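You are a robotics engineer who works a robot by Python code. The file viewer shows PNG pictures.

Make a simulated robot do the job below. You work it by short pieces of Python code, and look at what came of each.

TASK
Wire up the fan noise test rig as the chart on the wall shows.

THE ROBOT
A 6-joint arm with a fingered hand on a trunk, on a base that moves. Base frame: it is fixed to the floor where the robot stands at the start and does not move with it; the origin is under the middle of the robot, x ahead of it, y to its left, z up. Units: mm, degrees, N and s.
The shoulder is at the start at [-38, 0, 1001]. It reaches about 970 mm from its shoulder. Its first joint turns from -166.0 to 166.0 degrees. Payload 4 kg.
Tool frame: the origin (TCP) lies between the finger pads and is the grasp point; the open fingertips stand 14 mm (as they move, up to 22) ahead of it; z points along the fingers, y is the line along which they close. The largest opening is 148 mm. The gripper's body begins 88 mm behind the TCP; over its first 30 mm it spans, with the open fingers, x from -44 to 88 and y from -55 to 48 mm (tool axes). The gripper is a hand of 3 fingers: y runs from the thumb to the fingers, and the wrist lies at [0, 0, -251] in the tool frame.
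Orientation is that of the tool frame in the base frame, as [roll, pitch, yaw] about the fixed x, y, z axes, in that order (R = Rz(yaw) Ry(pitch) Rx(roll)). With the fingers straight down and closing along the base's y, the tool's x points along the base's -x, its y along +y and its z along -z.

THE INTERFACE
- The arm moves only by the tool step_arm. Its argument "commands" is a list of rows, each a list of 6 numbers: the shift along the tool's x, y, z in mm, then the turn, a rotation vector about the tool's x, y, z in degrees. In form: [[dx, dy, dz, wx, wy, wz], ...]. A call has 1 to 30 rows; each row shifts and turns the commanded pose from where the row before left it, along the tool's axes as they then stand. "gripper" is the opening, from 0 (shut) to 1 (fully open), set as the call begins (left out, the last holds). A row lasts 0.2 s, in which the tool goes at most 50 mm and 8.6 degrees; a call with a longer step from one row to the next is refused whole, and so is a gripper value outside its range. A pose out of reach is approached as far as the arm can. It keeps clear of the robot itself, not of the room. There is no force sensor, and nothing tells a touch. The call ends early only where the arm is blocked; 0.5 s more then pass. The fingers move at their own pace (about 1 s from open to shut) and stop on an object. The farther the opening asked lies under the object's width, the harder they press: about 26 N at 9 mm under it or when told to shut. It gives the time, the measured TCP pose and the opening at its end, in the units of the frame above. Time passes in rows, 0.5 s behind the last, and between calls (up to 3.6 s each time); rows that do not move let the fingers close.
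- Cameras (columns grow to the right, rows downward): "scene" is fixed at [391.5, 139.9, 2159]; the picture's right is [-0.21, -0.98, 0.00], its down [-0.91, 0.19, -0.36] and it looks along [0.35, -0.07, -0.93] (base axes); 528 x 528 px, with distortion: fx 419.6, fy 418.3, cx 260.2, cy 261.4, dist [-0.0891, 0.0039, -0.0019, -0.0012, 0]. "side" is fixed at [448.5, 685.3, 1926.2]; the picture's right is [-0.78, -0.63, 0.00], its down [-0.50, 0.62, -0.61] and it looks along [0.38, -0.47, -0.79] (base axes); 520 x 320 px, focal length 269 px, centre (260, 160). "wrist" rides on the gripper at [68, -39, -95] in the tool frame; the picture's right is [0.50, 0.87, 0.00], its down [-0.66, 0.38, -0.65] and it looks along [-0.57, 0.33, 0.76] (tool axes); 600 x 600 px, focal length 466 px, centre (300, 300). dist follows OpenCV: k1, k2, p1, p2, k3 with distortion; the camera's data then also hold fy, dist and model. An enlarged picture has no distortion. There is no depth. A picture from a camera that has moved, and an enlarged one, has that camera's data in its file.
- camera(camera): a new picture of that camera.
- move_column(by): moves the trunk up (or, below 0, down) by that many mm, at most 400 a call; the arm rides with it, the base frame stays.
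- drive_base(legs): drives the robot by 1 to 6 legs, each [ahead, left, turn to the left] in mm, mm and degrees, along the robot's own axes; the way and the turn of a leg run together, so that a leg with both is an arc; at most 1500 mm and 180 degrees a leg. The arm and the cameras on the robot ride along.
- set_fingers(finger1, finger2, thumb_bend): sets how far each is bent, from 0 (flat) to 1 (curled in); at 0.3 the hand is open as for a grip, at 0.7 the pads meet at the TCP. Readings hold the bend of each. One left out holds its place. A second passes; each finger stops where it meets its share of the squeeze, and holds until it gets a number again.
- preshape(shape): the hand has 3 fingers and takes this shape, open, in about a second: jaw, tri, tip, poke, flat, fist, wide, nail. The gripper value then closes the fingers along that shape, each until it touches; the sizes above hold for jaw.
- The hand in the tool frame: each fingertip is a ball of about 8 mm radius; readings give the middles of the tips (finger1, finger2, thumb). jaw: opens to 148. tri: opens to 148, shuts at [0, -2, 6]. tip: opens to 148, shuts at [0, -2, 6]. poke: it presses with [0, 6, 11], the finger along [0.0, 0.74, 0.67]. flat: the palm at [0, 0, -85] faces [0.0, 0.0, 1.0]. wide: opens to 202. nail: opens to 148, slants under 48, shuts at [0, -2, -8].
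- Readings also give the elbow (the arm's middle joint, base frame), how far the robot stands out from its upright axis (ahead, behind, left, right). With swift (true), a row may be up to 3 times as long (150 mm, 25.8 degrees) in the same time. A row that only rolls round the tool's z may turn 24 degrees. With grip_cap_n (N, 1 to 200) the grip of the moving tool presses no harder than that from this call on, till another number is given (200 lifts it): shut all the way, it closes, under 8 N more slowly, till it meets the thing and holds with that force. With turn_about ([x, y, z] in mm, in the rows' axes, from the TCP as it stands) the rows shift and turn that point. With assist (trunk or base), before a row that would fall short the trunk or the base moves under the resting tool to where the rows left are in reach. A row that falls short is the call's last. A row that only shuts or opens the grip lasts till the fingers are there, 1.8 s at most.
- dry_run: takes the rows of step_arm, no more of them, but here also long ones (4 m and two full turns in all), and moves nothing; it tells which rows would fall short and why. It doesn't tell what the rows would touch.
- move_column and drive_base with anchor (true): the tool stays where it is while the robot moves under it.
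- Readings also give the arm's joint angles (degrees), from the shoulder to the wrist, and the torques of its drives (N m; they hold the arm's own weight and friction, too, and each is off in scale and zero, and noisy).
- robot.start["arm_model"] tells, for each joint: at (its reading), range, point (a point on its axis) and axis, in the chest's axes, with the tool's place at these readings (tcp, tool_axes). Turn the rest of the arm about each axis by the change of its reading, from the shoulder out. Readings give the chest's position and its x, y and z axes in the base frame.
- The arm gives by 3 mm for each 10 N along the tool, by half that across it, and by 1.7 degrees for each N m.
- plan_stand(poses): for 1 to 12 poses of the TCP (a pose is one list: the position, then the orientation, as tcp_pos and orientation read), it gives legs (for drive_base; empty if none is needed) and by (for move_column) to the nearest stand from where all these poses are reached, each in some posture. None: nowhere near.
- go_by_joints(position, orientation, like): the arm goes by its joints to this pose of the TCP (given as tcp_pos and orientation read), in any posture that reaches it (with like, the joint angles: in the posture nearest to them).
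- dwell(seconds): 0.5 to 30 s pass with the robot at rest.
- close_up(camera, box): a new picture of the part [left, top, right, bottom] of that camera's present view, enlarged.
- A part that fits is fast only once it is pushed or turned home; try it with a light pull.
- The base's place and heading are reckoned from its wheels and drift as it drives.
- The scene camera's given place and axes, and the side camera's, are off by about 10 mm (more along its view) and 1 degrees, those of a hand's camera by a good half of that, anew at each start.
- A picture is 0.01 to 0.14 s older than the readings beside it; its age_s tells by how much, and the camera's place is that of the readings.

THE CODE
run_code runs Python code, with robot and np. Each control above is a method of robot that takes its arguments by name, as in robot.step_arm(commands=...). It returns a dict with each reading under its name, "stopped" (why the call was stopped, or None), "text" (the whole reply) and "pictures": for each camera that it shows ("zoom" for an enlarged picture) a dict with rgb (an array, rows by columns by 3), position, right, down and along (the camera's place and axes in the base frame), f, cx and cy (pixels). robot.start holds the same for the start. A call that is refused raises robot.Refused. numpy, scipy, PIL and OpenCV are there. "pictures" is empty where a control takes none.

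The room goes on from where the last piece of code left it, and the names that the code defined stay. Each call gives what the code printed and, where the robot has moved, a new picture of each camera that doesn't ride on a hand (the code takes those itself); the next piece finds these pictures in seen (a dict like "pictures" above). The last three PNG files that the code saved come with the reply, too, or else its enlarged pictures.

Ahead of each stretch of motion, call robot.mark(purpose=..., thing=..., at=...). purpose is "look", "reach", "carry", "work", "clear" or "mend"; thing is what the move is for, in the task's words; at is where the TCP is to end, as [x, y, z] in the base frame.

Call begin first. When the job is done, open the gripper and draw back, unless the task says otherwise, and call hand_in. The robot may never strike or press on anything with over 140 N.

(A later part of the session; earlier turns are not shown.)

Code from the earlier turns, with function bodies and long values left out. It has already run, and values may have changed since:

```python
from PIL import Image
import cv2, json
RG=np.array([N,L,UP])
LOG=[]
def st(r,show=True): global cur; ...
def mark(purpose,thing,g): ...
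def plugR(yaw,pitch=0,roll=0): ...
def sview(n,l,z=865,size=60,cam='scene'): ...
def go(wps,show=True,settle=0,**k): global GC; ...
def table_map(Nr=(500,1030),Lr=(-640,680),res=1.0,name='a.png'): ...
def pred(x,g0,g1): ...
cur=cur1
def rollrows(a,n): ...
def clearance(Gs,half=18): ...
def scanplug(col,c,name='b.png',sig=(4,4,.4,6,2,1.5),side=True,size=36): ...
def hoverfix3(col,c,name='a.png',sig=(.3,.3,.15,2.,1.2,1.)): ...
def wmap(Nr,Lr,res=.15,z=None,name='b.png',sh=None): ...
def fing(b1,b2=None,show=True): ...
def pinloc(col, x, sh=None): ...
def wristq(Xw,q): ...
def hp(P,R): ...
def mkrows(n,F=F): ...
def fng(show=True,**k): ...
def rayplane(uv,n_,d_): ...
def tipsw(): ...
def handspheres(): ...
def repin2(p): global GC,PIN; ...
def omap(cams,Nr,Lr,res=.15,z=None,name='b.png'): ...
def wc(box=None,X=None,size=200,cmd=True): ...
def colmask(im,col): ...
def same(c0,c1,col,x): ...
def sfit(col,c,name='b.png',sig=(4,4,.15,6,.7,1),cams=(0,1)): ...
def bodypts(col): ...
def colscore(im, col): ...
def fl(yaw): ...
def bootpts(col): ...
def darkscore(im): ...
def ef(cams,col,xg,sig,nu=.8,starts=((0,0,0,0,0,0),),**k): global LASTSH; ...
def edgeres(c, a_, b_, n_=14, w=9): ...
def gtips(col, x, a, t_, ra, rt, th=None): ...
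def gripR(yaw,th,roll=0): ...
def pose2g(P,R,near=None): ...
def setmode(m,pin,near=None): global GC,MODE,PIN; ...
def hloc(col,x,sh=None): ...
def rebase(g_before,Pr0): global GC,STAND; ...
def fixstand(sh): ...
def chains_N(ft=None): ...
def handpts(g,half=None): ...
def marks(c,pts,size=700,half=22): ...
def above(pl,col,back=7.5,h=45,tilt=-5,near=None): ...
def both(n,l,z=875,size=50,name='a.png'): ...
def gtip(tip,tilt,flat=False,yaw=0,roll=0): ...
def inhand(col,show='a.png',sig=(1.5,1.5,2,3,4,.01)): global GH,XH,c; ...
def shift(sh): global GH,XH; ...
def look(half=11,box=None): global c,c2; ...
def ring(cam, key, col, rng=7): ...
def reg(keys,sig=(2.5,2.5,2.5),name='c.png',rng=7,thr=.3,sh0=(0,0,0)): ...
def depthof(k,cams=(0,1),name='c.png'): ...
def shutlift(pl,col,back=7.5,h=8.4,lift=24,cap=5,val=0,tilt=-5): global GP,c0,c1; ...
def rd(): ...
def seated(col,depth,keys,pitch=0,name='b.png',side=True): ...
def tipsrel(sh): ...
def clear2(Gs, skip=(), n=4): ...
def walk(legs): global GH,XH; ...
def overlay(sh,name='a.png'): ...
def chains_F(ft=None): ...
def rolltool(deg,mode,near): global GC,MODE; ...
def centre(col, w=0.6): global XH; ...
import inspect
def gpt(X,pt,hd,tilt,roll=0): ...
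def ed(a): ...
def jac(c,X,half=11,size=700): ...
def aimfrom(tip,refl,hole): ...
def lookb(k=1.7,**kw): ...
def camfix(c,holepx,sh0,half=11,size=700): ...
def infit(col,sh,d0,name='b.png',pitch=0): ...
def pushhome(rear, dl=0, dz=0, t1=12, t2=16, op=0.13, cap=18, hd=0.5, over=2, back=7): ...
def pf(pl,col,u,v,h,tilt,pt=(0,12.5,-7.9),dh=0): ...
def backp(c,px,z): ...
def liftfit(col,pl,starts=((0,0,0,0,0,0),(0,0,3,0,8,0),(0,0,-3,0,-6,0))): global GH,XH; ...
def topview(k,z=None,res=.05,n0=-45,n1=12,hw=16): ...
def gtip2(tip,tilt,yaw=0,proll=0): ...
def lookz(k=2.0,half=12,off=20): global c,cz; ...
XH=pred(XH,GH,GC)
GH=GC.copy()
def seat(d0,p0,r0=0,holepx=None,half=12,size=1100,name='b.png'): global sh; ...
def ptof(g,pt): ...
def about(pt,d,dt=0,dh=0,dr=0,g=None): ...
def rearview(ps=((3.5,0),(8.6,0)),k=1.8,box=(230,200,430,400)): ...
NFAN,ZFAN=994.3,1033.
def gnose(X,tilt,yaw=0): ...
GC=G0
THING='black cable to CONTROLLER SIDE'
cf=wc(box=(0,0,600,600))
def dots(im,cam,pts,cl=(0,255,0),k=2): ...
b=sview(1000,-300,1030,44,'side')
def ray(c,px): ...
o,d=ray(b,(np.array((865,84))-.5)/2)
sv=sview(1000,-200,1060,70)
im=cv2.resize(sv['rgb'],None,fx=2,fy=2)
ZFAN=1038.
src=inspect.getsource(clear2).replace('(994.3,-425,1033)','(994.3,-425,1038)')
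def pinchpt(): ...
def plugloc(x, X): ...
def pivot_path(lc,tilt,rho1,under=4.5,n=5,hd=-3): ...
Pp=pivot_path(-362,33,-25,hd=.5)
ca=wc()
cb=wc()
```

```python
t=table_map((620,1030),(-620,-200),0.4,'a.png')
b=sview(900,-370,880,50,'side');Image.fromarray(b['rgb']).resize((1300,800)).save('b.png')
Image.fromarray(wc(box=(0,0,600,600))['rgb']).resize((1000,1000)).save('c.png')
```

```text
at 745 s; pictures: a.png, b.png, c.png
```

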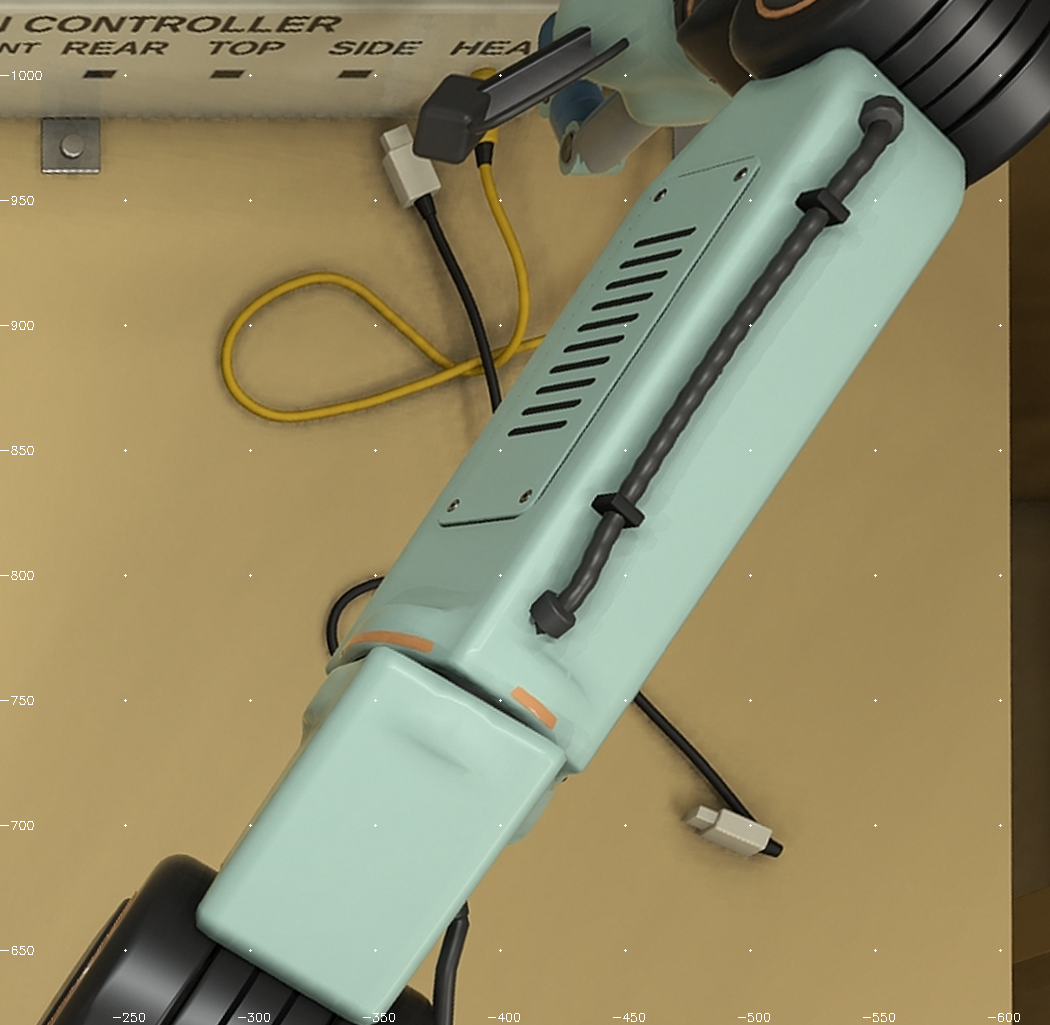

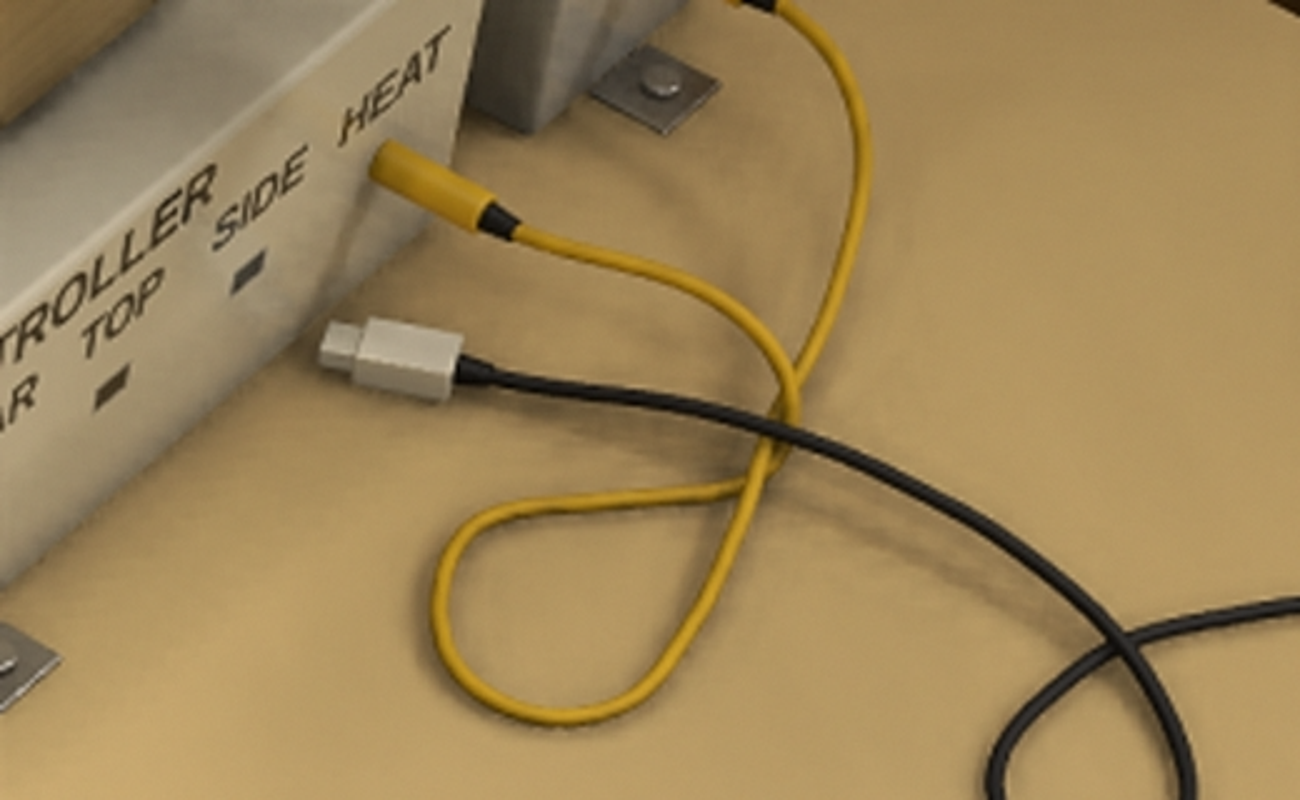

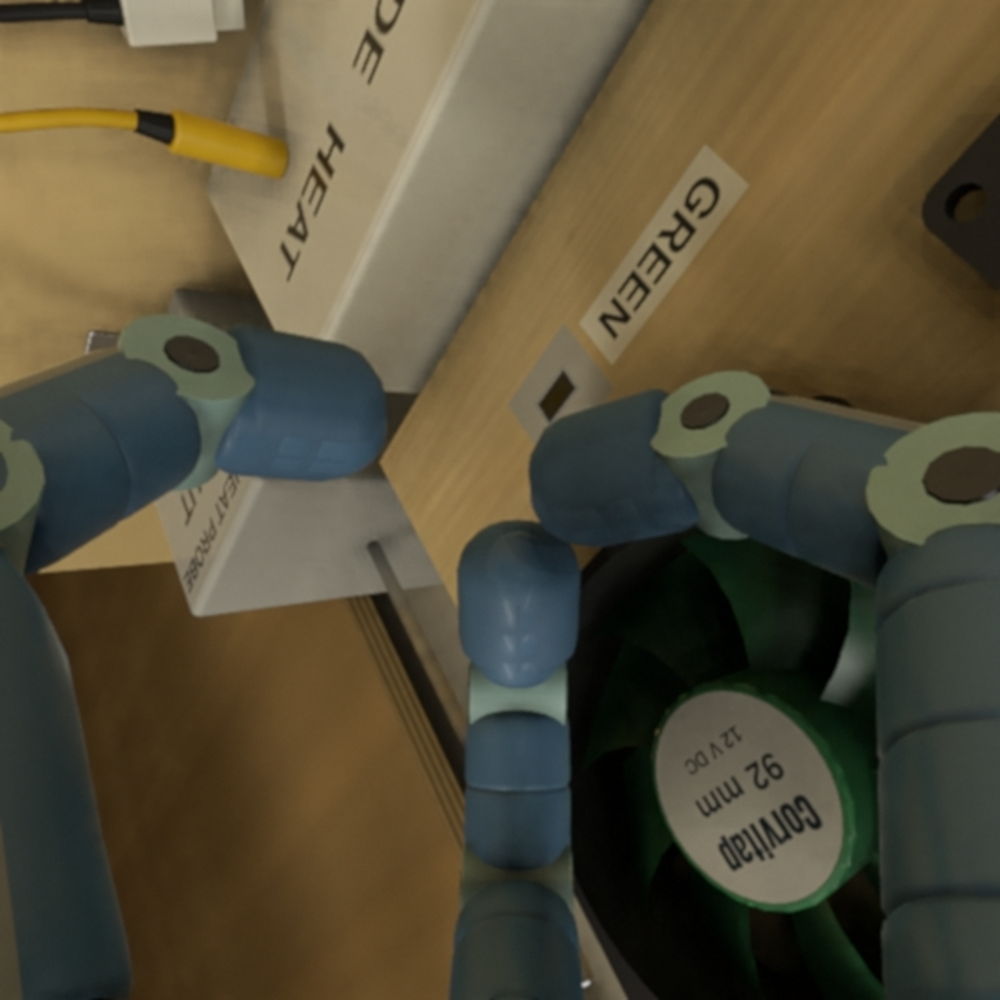

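```python
print(cur['bend'],cur['fingertips'])
g=GC+[-45,0,-5,0,0,0];mark('mend',THING,g);go([g],cmd=True,v=16)
print(cur['bend'],cur['fingertips'])
fng(a=.6,b=.6)
Image.fromarray(wc(box=(0,0,600,600))['rgb']).resize((1000,1000)).save('c.png')
```

```text
[0.73, 0.73, 0.53] [[10.2, 6.4, -8.6], [-10.6, 6.9, -8.9], [0.1, -28.9, -5.2]]
t 745.8 g [ 928.58 -362.5  1035.78    0.27   32.6    -0.3 ] err [ 0.59 -0.05  0.96 -0.23 -0.4  -0.3 ] q [ 36.8  21.3  60.3  29.   62.  -42.6] tips [[10.2, 6.4, -8.6], [-10.6, 6.9, -8.9]]
[0.73, 0.73, 0.51] [[10.2, 6.4, -8.6], [-10.6, 6.9, -8.9], [-0.2, -31.4, -4.7]]
t 747.1 bend [0.69, 0.7, 0.51] [[14.1, 7.4, -2.6], [-12.9, 7.5, -3.7], [-0.2, -31.4, -4.7]] w 27.3
at 747 s; pictures: scene, side, c.png
```

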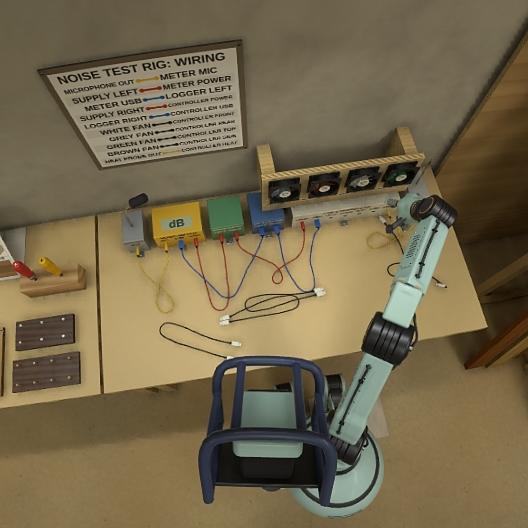

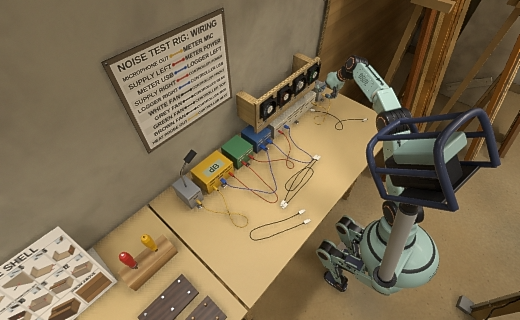

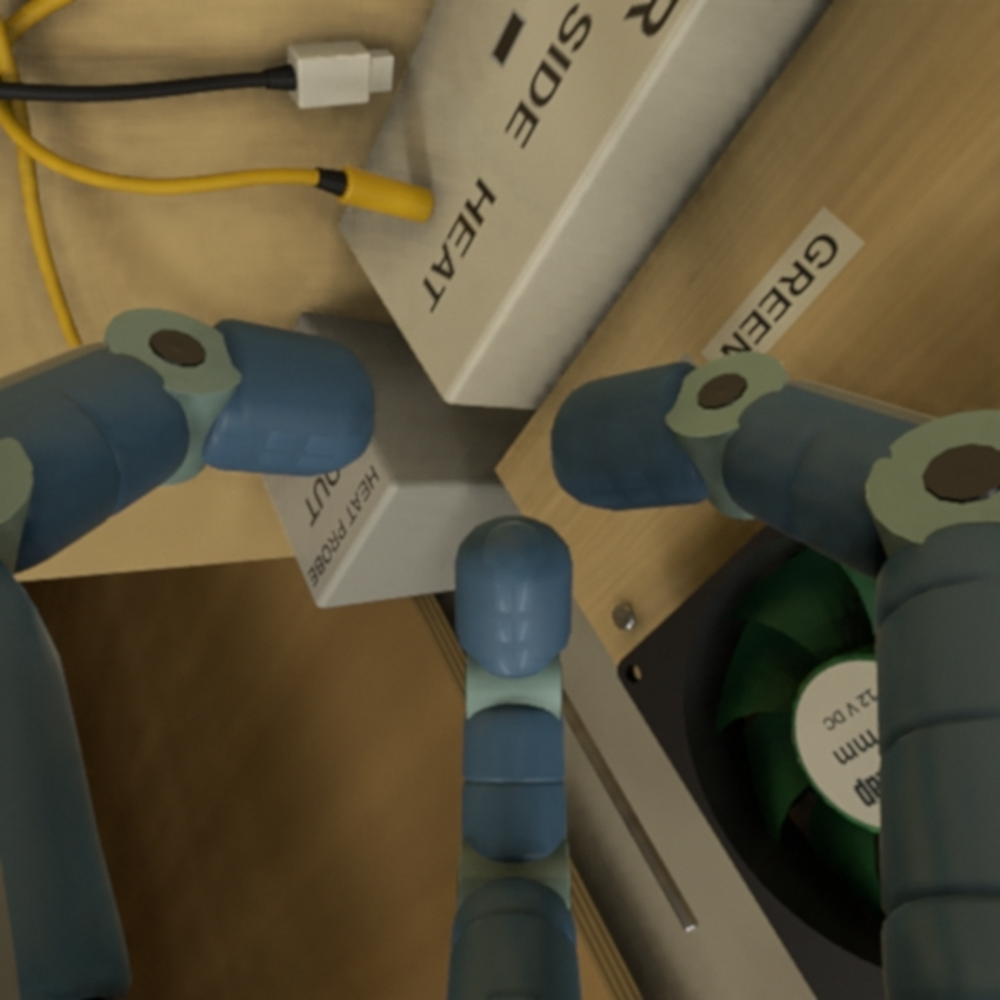

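```python
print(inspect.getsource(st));print(len(LOG),type(LOG[0]))
prev=None
for r in LOG:
    if isinstance(r,dict) and r.get('shape')=='fingers':
        k=(tuple(r['bend']))
        if k!=prev: print(r['time'],r['bend'],r['fingertips'],r['width'],'z',r['tcp_pos'][2])
        prev=k
```

```text
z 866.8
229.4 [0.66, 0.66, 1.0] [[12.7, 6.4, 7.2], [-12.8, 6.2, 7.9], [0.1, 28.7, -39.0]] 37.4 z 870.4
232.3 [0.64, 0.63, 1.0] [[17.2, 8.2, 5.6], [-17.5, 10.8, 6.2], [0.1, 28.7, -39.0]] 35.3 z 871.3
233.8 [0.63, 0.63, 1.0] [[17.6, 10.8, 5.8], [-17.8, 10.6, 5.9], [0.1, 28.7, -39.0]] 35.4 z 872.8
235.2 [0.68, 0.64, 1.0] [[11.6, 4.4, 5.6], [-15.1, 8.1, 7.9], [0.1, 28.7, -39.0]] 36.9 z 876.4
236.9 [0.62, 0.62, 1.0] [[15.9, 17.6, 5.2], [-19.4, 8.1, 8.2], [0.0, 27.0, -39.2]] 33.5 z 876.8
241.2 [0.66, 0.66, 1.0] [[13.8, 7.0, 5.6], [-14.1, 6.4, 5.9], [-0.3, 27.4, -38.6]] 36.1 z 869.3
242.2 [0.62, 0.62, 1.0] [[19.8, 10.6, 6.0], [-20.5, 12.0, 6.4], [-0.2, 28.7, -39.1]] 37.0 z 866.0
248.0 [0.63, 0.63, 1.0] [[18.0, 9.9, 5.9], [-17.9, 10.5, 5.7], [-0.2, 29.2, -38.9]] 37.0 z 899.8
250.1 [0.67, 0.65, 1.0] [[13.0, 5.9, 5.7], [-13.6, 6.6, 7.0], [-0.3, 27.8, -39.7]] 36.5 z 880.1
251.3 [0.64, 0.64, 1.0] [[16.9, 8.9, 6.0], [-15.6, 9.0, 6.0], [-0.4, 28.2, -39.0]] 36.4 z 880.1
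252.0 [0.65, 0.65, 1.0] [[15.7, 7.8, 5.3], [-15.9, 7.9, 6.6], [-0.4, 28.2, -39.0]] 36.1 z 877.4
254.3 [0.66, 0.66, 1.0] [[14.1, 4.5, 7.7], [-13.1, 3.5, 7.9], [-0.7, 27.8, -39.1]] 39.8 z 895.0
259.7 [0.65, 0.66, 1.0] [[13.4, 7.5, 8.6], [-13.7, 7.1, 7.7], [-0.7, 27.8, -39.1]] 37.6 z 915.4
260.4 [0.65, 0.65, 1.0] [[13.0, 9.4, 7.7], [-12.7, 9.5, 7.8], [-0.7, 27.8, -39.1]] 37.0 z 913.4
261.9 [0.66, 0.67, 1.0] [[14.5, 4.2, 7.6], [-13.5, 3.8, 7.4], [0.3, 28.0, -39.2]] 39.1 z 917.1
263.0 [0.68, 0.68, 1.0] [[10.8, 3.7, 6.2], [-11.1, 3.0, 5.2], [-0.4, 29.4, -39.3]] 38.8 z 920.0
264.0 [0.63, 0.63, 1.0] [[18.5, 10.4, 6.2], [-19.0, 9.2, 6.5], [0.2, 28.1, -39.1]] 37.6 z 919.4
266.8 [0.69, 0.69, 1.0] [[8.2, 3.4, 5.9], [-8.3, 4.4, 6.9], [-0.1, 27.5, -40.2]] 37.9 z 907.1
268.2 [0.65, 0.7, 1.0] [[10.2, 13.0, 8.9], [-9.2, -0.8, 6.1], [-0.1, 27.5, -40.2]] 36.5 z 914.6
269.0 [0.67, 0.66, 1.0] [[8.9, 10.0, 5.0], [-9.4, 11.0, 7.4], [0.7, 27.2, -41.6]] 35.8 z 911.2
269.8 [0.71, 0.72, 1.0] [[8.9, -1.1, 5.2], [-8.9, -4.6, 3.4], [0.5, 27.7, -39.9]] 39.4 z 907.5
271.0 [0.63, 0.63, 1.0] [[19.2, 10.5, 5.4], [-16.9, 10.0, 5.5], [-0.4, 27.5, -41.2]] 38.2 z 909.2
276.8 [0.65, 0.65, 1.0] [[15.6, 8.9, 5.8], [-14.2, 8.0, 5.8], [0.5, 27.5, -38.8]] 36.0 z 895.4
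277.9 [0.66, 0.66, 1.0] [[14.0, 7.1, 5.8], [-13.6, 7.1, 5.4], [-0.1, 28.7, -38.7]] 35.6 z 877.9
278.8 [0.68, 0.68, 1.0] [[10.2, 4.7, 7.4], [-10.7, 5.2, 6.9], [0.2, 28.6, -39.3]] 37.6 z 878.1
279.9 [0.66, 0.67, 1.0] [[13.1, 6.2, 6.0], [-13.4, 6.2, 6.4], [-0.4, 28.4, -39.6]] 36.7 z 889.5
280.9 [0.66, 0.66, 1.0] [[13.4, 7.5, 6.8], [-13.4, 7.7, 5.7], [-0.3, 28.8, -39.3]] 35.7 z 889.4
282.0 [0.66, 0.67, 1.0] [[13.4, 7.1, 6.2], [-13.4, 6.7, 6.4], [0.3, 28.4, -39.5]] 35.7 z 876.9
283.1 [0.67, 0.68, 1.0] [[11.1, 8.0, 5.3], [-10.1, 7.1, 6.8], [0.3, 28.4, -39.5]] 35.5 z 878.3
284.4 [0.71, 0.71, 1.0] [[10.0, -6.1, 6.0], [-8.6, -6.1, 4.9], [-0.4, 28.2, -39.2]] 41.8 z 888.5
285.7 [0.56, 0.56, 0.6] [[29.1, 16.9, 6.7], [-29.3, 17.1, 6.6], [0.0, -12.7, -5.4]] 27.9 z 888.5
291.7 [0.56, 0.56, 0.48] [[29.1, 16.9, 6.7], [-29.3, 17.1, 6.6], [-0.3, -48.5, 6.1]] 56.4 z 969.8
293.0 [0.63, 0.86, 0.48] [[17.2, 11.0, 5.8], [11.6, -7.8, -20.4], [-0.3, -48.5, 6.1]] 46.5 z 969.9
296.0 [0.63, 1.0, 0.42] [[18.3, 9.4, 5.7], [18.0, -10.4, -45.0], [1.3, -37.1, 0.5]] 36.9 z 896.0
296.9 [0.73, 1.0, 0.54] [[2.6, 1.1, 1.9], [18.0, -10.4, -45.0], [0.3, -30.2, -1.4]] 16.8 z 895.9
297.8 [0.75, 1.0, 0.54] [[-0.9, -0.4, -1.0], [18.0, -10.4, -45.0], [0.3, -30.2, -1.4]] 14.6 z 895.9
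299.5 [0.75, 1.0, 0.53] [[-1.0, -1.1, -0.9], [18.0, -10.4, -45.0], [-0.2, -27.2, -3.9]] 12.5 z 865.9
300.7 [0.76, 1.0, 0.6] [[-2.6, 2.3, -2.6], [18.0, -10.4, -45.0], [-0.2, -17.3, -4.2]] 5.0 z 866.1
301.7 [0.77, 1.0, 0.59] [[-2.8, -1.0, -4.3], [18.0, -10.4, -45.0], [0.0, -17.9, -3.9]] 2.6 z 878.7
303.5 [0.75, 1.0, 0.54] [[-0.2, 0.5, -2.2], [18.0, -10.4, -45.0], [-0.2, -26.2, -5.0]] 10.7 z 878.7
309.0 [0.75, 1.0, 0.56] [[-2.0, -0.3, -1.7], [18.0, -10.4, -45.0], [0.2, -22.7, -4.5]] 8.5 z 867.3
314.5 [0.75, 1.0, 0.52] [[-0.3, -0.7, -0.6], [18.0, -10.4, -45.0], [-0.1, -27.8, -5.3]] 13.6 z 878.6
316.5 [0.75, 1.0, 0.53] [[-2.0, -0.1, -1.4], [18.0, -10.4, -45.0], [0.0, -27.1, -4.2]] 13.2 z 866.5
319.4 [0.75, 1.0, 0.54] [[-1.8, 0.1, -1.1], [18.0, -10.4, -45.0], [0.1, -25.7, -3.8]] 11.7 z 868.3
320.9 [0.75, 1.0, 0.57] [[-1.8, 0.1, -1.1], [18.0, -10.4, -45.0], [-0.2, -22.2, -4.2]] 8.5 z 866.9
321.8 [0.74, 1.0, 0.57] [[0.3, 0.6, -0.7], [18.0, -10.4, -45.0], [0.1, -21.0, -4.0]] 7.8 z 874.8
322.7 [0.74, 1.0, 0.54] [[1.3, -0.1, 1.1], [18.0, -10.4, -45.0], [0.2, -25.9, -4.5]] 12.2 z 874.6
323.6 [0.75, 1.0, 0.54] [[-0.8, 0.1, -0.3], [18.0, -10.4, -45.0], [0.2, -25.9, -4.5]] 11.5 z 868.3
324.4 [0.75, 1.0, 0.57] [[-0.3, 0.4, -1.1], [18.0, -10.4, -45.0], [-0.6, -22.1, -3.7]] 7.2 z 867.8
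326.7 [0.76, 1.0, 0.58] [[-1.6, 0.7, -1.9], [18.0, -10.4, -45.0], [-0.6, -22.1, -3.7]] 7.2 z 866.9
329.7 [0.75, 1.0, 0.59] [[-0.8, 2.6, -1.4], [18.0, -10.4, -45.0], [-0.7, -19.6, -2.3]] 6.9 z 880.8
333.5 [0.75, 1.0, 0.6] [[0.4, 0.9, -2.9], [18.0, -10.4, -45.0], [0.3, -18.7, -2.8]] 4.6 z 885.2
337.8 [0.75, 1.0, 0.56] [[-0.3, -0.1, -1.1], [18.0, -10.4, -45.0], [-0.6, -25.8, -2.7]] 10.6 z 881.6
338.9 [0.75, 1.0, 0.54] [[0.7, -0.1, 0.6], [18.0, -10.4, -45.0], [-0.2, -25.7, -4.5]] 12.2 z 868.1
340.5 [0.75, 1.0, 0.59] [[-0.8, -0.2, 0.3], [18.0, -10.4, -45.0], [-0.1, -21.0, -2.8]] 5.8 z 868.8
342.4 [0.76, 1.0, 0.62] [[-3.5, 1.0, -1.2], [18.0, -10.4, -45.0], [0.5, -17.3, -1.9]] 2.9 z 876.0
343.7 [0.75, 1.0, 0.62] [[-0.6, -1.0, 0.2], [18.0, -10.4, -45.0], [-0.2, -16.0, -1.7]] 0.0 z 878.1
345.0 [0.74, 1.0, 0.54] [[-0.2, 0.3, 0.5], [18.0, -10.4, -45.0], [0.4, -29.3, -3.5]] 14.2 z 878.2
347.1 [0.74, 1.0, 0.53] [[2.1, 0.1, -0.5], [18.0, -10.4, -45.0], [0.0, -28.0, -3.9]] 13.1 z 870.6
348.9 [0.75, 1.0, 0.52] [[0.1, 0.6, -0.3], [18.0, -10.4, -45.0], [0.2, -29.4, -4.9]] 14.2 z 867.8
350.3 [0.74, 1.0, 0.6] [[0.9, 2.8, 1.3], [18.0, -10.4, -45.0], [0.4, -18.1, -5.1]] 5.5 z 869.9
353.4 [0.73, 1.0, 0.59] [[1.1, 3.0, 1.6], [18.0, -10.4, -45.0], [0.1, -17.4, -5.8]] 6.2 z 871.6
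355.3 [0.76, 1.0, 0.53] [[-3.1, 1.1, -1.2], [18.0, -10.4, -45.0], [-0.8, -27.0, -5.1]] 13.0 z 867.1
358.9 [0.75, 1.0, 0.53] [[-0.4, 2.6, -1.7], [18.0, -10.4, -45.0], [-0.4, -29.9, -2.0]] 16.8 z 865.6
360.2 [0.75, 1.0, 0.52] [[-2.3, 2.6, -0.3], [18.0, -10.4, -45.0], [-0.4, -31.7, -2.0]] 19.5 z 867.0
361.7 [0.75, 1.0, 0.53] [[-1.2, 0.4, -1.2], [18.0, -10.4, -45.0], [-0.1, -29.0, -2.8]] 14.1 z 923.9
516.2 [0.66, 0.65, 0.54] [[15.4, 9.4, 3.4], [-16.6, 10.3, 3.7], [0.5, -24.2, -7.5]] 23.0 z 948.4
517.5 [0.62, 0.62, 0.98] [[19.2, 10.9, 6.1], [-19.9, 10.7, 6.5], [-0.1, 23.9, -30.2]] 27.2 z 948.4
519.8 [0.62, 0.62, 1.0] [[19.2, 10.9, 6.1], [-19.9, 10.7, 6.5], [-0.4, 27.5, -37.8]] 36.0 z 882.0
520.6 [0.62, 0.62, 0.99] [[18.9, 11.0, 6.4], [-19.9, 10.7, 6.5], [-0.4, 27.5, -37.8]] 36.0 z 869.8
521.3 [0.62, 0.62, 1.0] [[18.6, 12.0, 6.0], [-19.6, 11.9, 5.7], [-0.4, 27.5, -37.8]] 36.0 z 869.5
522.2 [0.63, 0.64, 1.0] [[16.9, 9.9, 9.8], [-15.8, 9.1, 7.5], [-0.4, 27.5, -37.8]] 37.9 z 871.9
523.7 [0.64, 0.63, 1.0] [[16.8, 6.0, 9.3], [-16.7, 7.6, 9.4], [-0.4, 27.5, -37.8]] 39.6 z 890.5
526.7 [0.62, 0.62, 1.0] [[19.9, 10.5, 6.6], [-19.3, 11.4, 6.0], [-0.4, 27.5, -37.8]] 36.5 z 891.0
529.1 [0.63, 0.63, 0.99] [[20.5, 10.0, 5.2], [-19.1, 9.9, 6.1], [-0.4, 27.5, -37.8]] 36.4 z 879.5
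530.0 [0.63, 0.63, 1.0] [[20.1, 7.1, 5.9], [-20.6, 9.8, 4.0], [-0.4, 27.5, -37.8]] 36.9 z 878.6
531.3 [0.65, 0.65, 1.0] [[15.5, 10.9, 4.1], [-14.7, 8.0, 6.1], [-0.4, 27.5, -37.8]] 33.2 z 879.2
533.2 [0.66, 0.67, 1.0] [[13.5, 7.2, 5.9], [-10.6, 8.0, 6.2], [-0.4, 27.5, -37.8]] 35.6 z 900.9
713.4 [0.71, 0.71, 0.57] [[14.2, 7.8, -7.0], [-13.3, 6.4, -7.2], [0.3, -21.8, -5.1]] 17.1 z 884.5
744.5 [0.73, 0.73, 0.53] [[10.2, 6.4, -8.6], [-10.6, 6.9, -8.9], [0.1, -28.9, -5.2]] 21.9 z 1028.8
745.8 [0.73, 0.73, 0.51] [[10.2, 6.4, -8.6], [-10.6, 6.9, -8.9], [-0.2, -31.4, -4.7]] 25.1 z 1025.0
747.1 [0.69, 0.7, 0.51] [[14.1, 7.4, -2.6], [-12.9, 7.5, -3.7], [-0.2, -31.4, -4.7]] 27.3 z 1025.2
at 747 s; pictures: none, as the robot has not moved
```

```python
prev=None
for r in LOG:
    if isinstance(r,dict) and r.get('shape')=='fingers' and r['time']<229:
        k=(tuple(r['bend']))
        if k!=prev: print(r['time'],r['bend'],str(r['fingertips']).replace(' ',''),r['tcp_pos'][2],round(180-abs(r['orientation'][0])),round(r['orientation'][1]))
        prev=k
print([ (r['time'],r['tcp_pos'][2],r['orientation'],r['fingertips'][:2]) for r in LOG if 519<r['time']<535])
```

```text
6 39 0
54.6 [0.68, 0.68, 0.92] [[17.8,10.5,-8.4],[-17.6,11.2,-7.8],[0.7,8.8,-21.8]] 966.6 45 0
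55.1 [0.68, 0.68, 0.96] [[17.8,10.5,-8.4],[-17.6,11.2,-7.8],[0.4,22.3,-36.1]] 966.6 45 0
56.8 [0.68, 0.68, 1.0] [[17.8,10.5,-8.4],[-17.6,11.2,-7.8],[0.1,28.5,-39.9]] 877.7 35 0
62.6 [0.71, 0.71, 1.0] [[12.2,6.6,-2.8],[-12.0,6.3,-2.5],[0.0,26.9,-42.5]] 864.3 36 0
63.7 [0.7, 0.7, 1.0] [[10.5,5.1,0.4],[-11.2,4.6,0.1],[0.0,26.9,-42.5]] 875.2 35 0
65.7 [0.63, 0.62, 1.0] [[19.2,10.7,5.5],[-19.8,10.7,5.5],[-0.6,26.7,-43.0]] 871.3 35 0
66.7 [0.62, 0.62, 1.0] [[20.8,12.5,5.1],[-19.2,12.4,5.9],[-0.3,27.7,-38.9]] 885.8 48 0
68.8 [0.65, 0.66, 1.0] [[12.5,6.6,9.5],[-11.5,7.4,9.4],[-0.6,28.0,-38.0]] 869.8 48 0
70.7 [0.66, 0.67, 1.0] [[11.9,6.5,8.9],[-10.8,3.0,8.5],[-0.3,26.9,-39.3]] 903.1 43 0
79.9 [0.68, 0.69, 1.0] [[9.5,6.2,7.8],[-7.9,1.2,8.1],[-0.1,27.3,-41.3]] 885.3 48 0
81.2 [0.62, 0.63, 1.0] [[19.2,11.6,6.1],[-19.2,11.4,6.4],[-1.0,28.9,-38.5]] 885.3 48 0
82.3 [0.62, 0.62, 1.0] [[19.2,11.6,6.1],[-19.2,11.4,6.4],[-1.0,28.9,-38.5]] 868.3 48 0
83.6 [0.66, 0.66, 1.0] [[12.2,6.9,8.4],[-12.1,6.7,6.7],[0.3,27.4,-38.8]] 869.6 48 0
85.9 [0.66, 0.68, 1.0] [[13.4,5.2,8.3],[-10.1,5.0,7.8],[0.3,27.4,-38.8]] 971.7 46 -20
89.2 [0.65, 0.67, 0.99] [[13.7,6.1,9.3],[-9.3,6.1,8.3],[-0.2,26.1,-38.4]] 958.9 48 -20
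90.0 [0.65, 0.67, 1.0] [[13.7,6.1,9.3],[-11.0,6.5,8.0],[-0.2,28.5,-38.1]] 957.9 48 -20
90.9 [0.66, 0.68, 1.0] [[11.1,5.5,8.4],[-10.5,4.3,6.3],[0.0,28.0,-39.6]] 958.2 48 -20
97.8 [0.67, 0.68, 1.0] [[12.4,4.0,8.6],[-10.0,2.8,6.2],[0.0,28.0,-39.6]] 902.9 49 0
99.2 [0.67, 0.69, 1.0] [[10.9,3.1,7.3],[-10.0,2.8,6.2],[0.0,28.0,-39.6]] 904.6 49 0
100.3 [0.68, 0.7, 1.0] [[12.4,1.3,7.4],[-9.1,0.2,6.2],[0.0,28.0,-39.6]] 905.4 49 0
101.8 [0.68, 0.71, 1.0] [[12.4,1.3,7.4],[-8.8,-1.8,4.7],[0.0,28.0,-39.6]] 905.9 49 0
103.1 [0.67, 0.69, 1.0] [[12.4,3.4,7.6],[-10.6,1.8,6.2],[0.0,28.0,-39.6]] 904.8 49 0
104.4 [0.63, 0.63, 1.0] [[18.1,9.5,6.2],[-18.0,10.3,5.7],[-0.5,27.8,-39.0]] 904.6 49 0
107.0 [0.67, 0.67, 1.0] [[12.5,6.1,6.4],[-12.2,6.7,6.5],[0.5,28.3,-39.4]] 898.0 49 0
109.0 [0.68, 0.68, 1.0] [[10.7,3.6,4.9],[-12.3,4.1,5.1],[0.6,28.2,-41.1]] 900.7 49 0
110.5 [0.7, 0.7, 1.0] [[10.8,-0.5,3.8],[-11.1,-1.7,3.6],[0.6,28.2,-41.1]] 904.3 49 0
111.8 [0.71, 0.71, 1.0] [[10.9,-4.3,3.1],[-10.5,-3.3,2.9],[0.6,28.2,-41.1]] 904.7 49 0
114.2 [0.68, 0.68, 1.0] [[12.7,2.9,4.9],[-11.4,3.5,6.5],[0.6,28.2,-41.1]] 901.7 49 0
115.3 [0.62, 0.62, 1.0] [[19.7,10.7,5.0],[-20.7,11.1,6.2],[0.4,28.4,-39.7]] 900.4 49 0
122.3 [0.66, 0.65, 1.0] [[12.3,8.7,6.7],[-13.6,7.7,8.3],[0.0,27.9,-37.7]] 869.9 44 0
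127.6 [0.67, 0.66, 1.0] [[10.6,5.8,7.5],[-12.3,4.7,7.3],[0.0,28.3,-38.7]] 973.1 43 -20
129.7 [0.66, 0.66, 1.0] [[11.9,4.9,8.8],[-11.9,4.8,9.0],[-0.2,27.7,-38.8]] 956.5 46 -20
130.3 [0.67, 0.67, 1.0] [[11.7,5.0,9.1],[-12.4,2.9,7.9],[-0.1,29.2,-39.2]] 958.0 46 -20
131.2 [0.68, 0.67, 1.0] [[11.0,4.1,6.1],[-12.2,3.6,8.3],[0.4,28.4,-40.3]] 958.2 46 -20
134.0 [0.67, 0.67, 1.0] [[11.0,4.1,6.1],[-12.2,3.6,8.3],[0.4,28.4,-40.3]] 898.9 46 0
135.9 [0.69, 0.68, 1.0] [[10.3,-0.1,6.0],[-11.5,-0.4,7.3],[0.4,28.4,-40.3]] 902.8 47 0
137.4 [0.7, 0.69, 1.0] [[9.5,-2.3,5.7],[-9.9,-1.1,5.5],[0.0,27.1,-40.1]] 902.4 46 0
138.1 [0.69, 0.68, 1.0] [[10.3,1.8,6.8],[-11.3,2.5,7.9],[-0.5,28.3,-39.1]] 899.0 46 0
139.4 [0.62, 0.62, 1.0] [[20.2,10.3,6.3],[-18.3,11.0,6.1],[0.4,28.7,-38.7]] 901.3 47 0
141.8 [0.68, 0.68, 1.0] [[10.8,4.0,5.7],[-11.5,4.1,4.7],[-0.4,28.0,-39.5]] 901.2 47 0
143.8 [0.71, 0.7, 1.0] [[11.1,-3.3,3.4],[-10.8,-1.1,4.4],[0.0,28.9,-39.1]] 907.1 47 0
144.5 [0.71, 0.71, 1.0] [[9.5,-2.6,2.5],[-9.5,-0.7,2.9],[0.6,28.0,-41.5]] 907.8 47 0
145.3 [0.69, 0.69, 1.0] [[11.6,2.0,4.7],[-9.7,4.5,5.6],[0.6,28.0,-41.5]] 903.9 47 0
146.5 [0.63, 0.63, 1.0] [[18.6,10.0,5.4],[-19.1,10.6,6.3],[0.1,28.1,-38.7]] 902.5 47 0
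147.6 [0.63, 0.63, 0.99] [[18.6,10.0,5.4],[-19.1,10.6,6.3],[0.1,28.1,-38.7]] 901.0 47 0
148.9 [0.69, 0.69, 1.0] [[9.2,3.4,6.1],[-9.0,3.5,5.6],[-0.2,28.4,-39.9]] 902.5 47 0
149.8 [0.66, 0.66, 1.0] [[13.5,6.9,6.3],[-14.8,6.5,6.7],[-0.2,28.4,-39.9]] 901.9 47 0
152.1 [0.7, 0.69, 1.0] [[9.5,2.6,5.6],[-9.2,4.1,6.2],[-0.1,28.5,-39.1]] 898.8 47 0
153.7 [0.72, 0.72, 1.0] [[9.6,-4.3,2.0],[-8.3,-3.2,1.6],[-0.6,28.0,-41.4]] 901.8 47 0
155.2 [0.71, 0.71, 1.0] [[7.6,0.7,4.2],[-7.0,3.3,4.5],[-0.6,28.0,-41.4]] 899.7 47 0
156.2 [0.62, 0.62, 1.0] [[19.9,11.2,5.1],[-20.6,10.5,5.3],[-0.4,27.6,-39.8]] 901.6 47 0
163.3 [0.66, 0.66, 1.0] [[11.7,7.2,6.6],[-13.1,7.9,8.7],[-0.4,28.1,-39.2]] 870.8 44 0
168.4 [0.7, 0.68, 1.0] [[6.0,4.3,6.1],[-9.0,4.1,8.1],[-0.1,28.8,-40.7]] 973.7 43 -20
169.7 [0.64, 0.63, 1.0] [[16.0,9.6,5.6],[-18.1,10.1,6.8],[-0.2,26.8,-41.9]] 973.6 43 -20
173.4 [0.64, 0.64, 1.0] [[16.6,9.1,5.4],[-16.9,10.6,6.3],[-0.3,29.3,-38.4]] 886.6 44 0
175.8 [0.65, 0.66, 1.0] [[13.4,8.1,8.0],[-12.4,8.3,6.8],[0.0,27.5,-39.0]] 870.5 44 0
176.9 [0.66, 0.66, 1.0] [[13.0,5.2,6.6],[-13.1,5.3,7.0],[0.0,27.5,-39.0]] 883.3 44 0
178.2 [0.62, 0.63, 1.0] [[18.3,11.4,7.6],[-17.8,9.9,6.7],[0.0,27.5,-39.0]] 883.2 44 0
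179.0 [0.63, 0.63, 1.0] [[17.4,10.8,5.7],[-17.2,9.7,6.7],[0.3,27.9,-38.7]] 868.7 38 0
180.2 [0.66, 0.66, 1.0] [[11.9,7.6,8.8],[-12.0,7.1,6.9],[0.3,27.9,-38.7]] 872.7 38 0
181.3 [0.66, 0.68, 1.0] [[11.2,2.5,9.3],[-10.9,1.8,8.5],[0.1,27.9,-39.9]] 888.3 38 0
186.1 [0.69, 0.7, 1.0] [[7.7,2.2,7.9],[-5.8,1.1,7.6],[0.0,26.9,-42.1]] 974.2 42 -20
187.4 [0.62, 0.64, 1.0] [[19.1,10.6,6.6],[-17.3,10.4,6.9],[-0.1,27.5,-40.0]] 974.3 42 -20
190.4 [0.63, 0.63, 1.0] [[18.3,9.9,6.0],[-17.3,10.0,6.3],[-0.8,27.8,-39.3]] 886.9 45 0
192.4 [0.65, 0.65, 1.0] [[14.3,7.3,9.7],[-13.7,7.3,9.5],[0.0,29.3,-39.4]] 871.0 46 0
194.8 [0.66, 0.66, 1.0] [[14.2,5.8,6.1],[-13.4,5.2,6.2],[0.0,28.1,-38.3]] 882.1 45 0
198.3 [0.67, 0.67, 1.0] [[12.2,7.3,5.6],[-12.0,6.5,6.3],[0.0,27.7,-39.4]] 971.5 44 -20
199.5 [0.63, 0.63, 1.0] [[17.3,9.9,6.0],[-17.5,11.2,6.1],[-0.5,28.4,-38.6]] 971.4 44 -20
204.5 [0.66, 0.63, 1.0] [[12.5,6.8,8.2],[-15.7,8.8,7.6],[-0.5,28.4,-38.6]] 869.0 47 0
205.6 [0.68, 0.63, 1.0] [[9.8,4.5,7.6],[-16.7,7.0,8.4],[0.3,28.1,-39.1]] 888.5 47 0
208.7 [0.69, 0.63, 1.0] [[9.0,3.6,6.7],[-18.0,7.3,8.1],[0.4,29.1,-39.1]] 972.9 46 -22
211.4 [0.69, 0.65, 1.0] [[9.3,5.6,6.2],[-13.5,7.1,6.8],[0.3,28.2,-40.0]] 957.5 39 -22
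213.4 [0.63, 0.63, 1.0] [[18.2,10.4,5.2],[-18.0,10.8,5.8],[0.3,28.2,-40.0]] 968.5 39 -22
217.2 [0.6, 0.64, 1.0] [[23.4,12.5,6.3],[-16.9,9.6,6.2],[-0.1,29.0,-39.1]] 884.5 47 0
220.4 [0.6, 0.63, 1.0] [[23.4,12.5,6.3],[-16.9,9.6,6.2],[-0.1,29.0,-39.1]] 868.2 47 0
221.3 [0.62, 0.62, 1.0] [[20.0,11.0,5.4],[-18.9,11.1,5.8],[-0.1,29.0,-39.1]] 868.2 47 0
222.3 [0.62, 0.63, 1.0] [[20.0,11.0,5.4],[-18.8,11.5,4.9],[-0.1,29.0,-39.1]] 868.5 47 0
223.6 [0.66, 0.64, 1.0] [[12.0,7.3,7.1],[-16.0,10.5,7.2],[-0.1,29.0,-39.1]] 869.0 47 0
225.3 [0.67, 0.64, 1.0] [[10.5,5.7,6.7],[-15.5,11.3,7.5],[0.1,27.6,-38.4]] 870.8 47 0
226.7 [0.63, 0.62, 1.0] [[19.0,10.9,5.1],[-20.5,11.0,6.6],[0.4,28.6,-37.7]] 871.8 47 0
228.2 [0.62, 0.62, 1.0] [[19.9,10.6,6.1],[-20.5,11.0,6.6],[0.1,28.2,-38.1]] 866.8 49 0
[(519.8, 882.0, [148.3, 0.2, 58.9], [[19.2, 10.9, 6.1], [-19.9, 10.7, 6.5]]), (520.6, 869.8, [148.3, 0.2, 59.0], [[18.9, 11.0, 6.4], [-19.9, 10.7, 6.5]]), (521.3, 869.5, [148.2, 0.1, 58.5], [[18.6, 12.0, 6.0], [-19.6, 11.9, 5.7]]), (522.2, 871.9, [148.0, 0.2, 58.5], [[16.9, 9.9, 9.8], [-15.8, 9.1, 7.5]]), (523.7, 890.5, [148.4, 0.2, 58.5], [[16.8, 6.0, 9.3], [-16.7, 7.6, 9.4]]), (525.8, 890.9, [-148.4, -0.3, -121.5], [[16.8, 6.0, 9.3], [-16.7, 7.6, 9.4]]), (526.7, 891.0, [-148.5, -0.1, -121.7], [[19.9, 10.5, 6.6], [-19.3, 11.4, 6.0]]), (527.6, 885.6, [-142.5, -0.5, -123.0], [[19.9, 10.5, 6.6], [-19.3, 11.4, 6.0]]), (529.1, 879.5, [-141.8, -0.2, -124.0], [[20.5, 10.0, 5.2], [-19.1, 9.9, 6.1]]), (530.0, 878.6, [-142.3, -0.3, -124.1], [[20.1, 7.1, 5.9], [-20.6, 9.8, 4.0]]), (531.3, 879.2, [-142.2, -0.5, -124.1], [[15.5, 10.9, 4.1], [-14.7, 8.0, 6.1]]), (533.2, 900.9, [-142.2, -0.4, -122.1], [[13.5, 7.2, 5.9], [-10.6, 8.0, 6.2]]), (534.0, 930.9, [-150.5, -0.4, -117.8], [[25.9, 14.2, -6.8], [-25.2, 15.6, -7.8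]])]
at 747 s; pictures: none, as the robot has not moved
```

```python
b=sview(840,-400,870,52,'side');ib=cv2.resize(b['rgb'],None,fx=3,fy=3,interpolation=cv2.INTER_CUBIC);Image.fromarray(ib).save('b.png');print(ib.shape)
a=sview(830,-380,865,80);ia=cv2.resize(a['rgb'],None,fx=2,fy=2,interpolation=cv2.INTER_CUBIC);Image.fromarray(ia).save('a.png')
cf=wc(box=(0,0,300,300));Image.fromarray(cf['rgb']).resize((1200,1200)).save('c.png')
```

```text
(960, 1560, 3)
at 747 s; pictures: b.png, a.png, c.png
```

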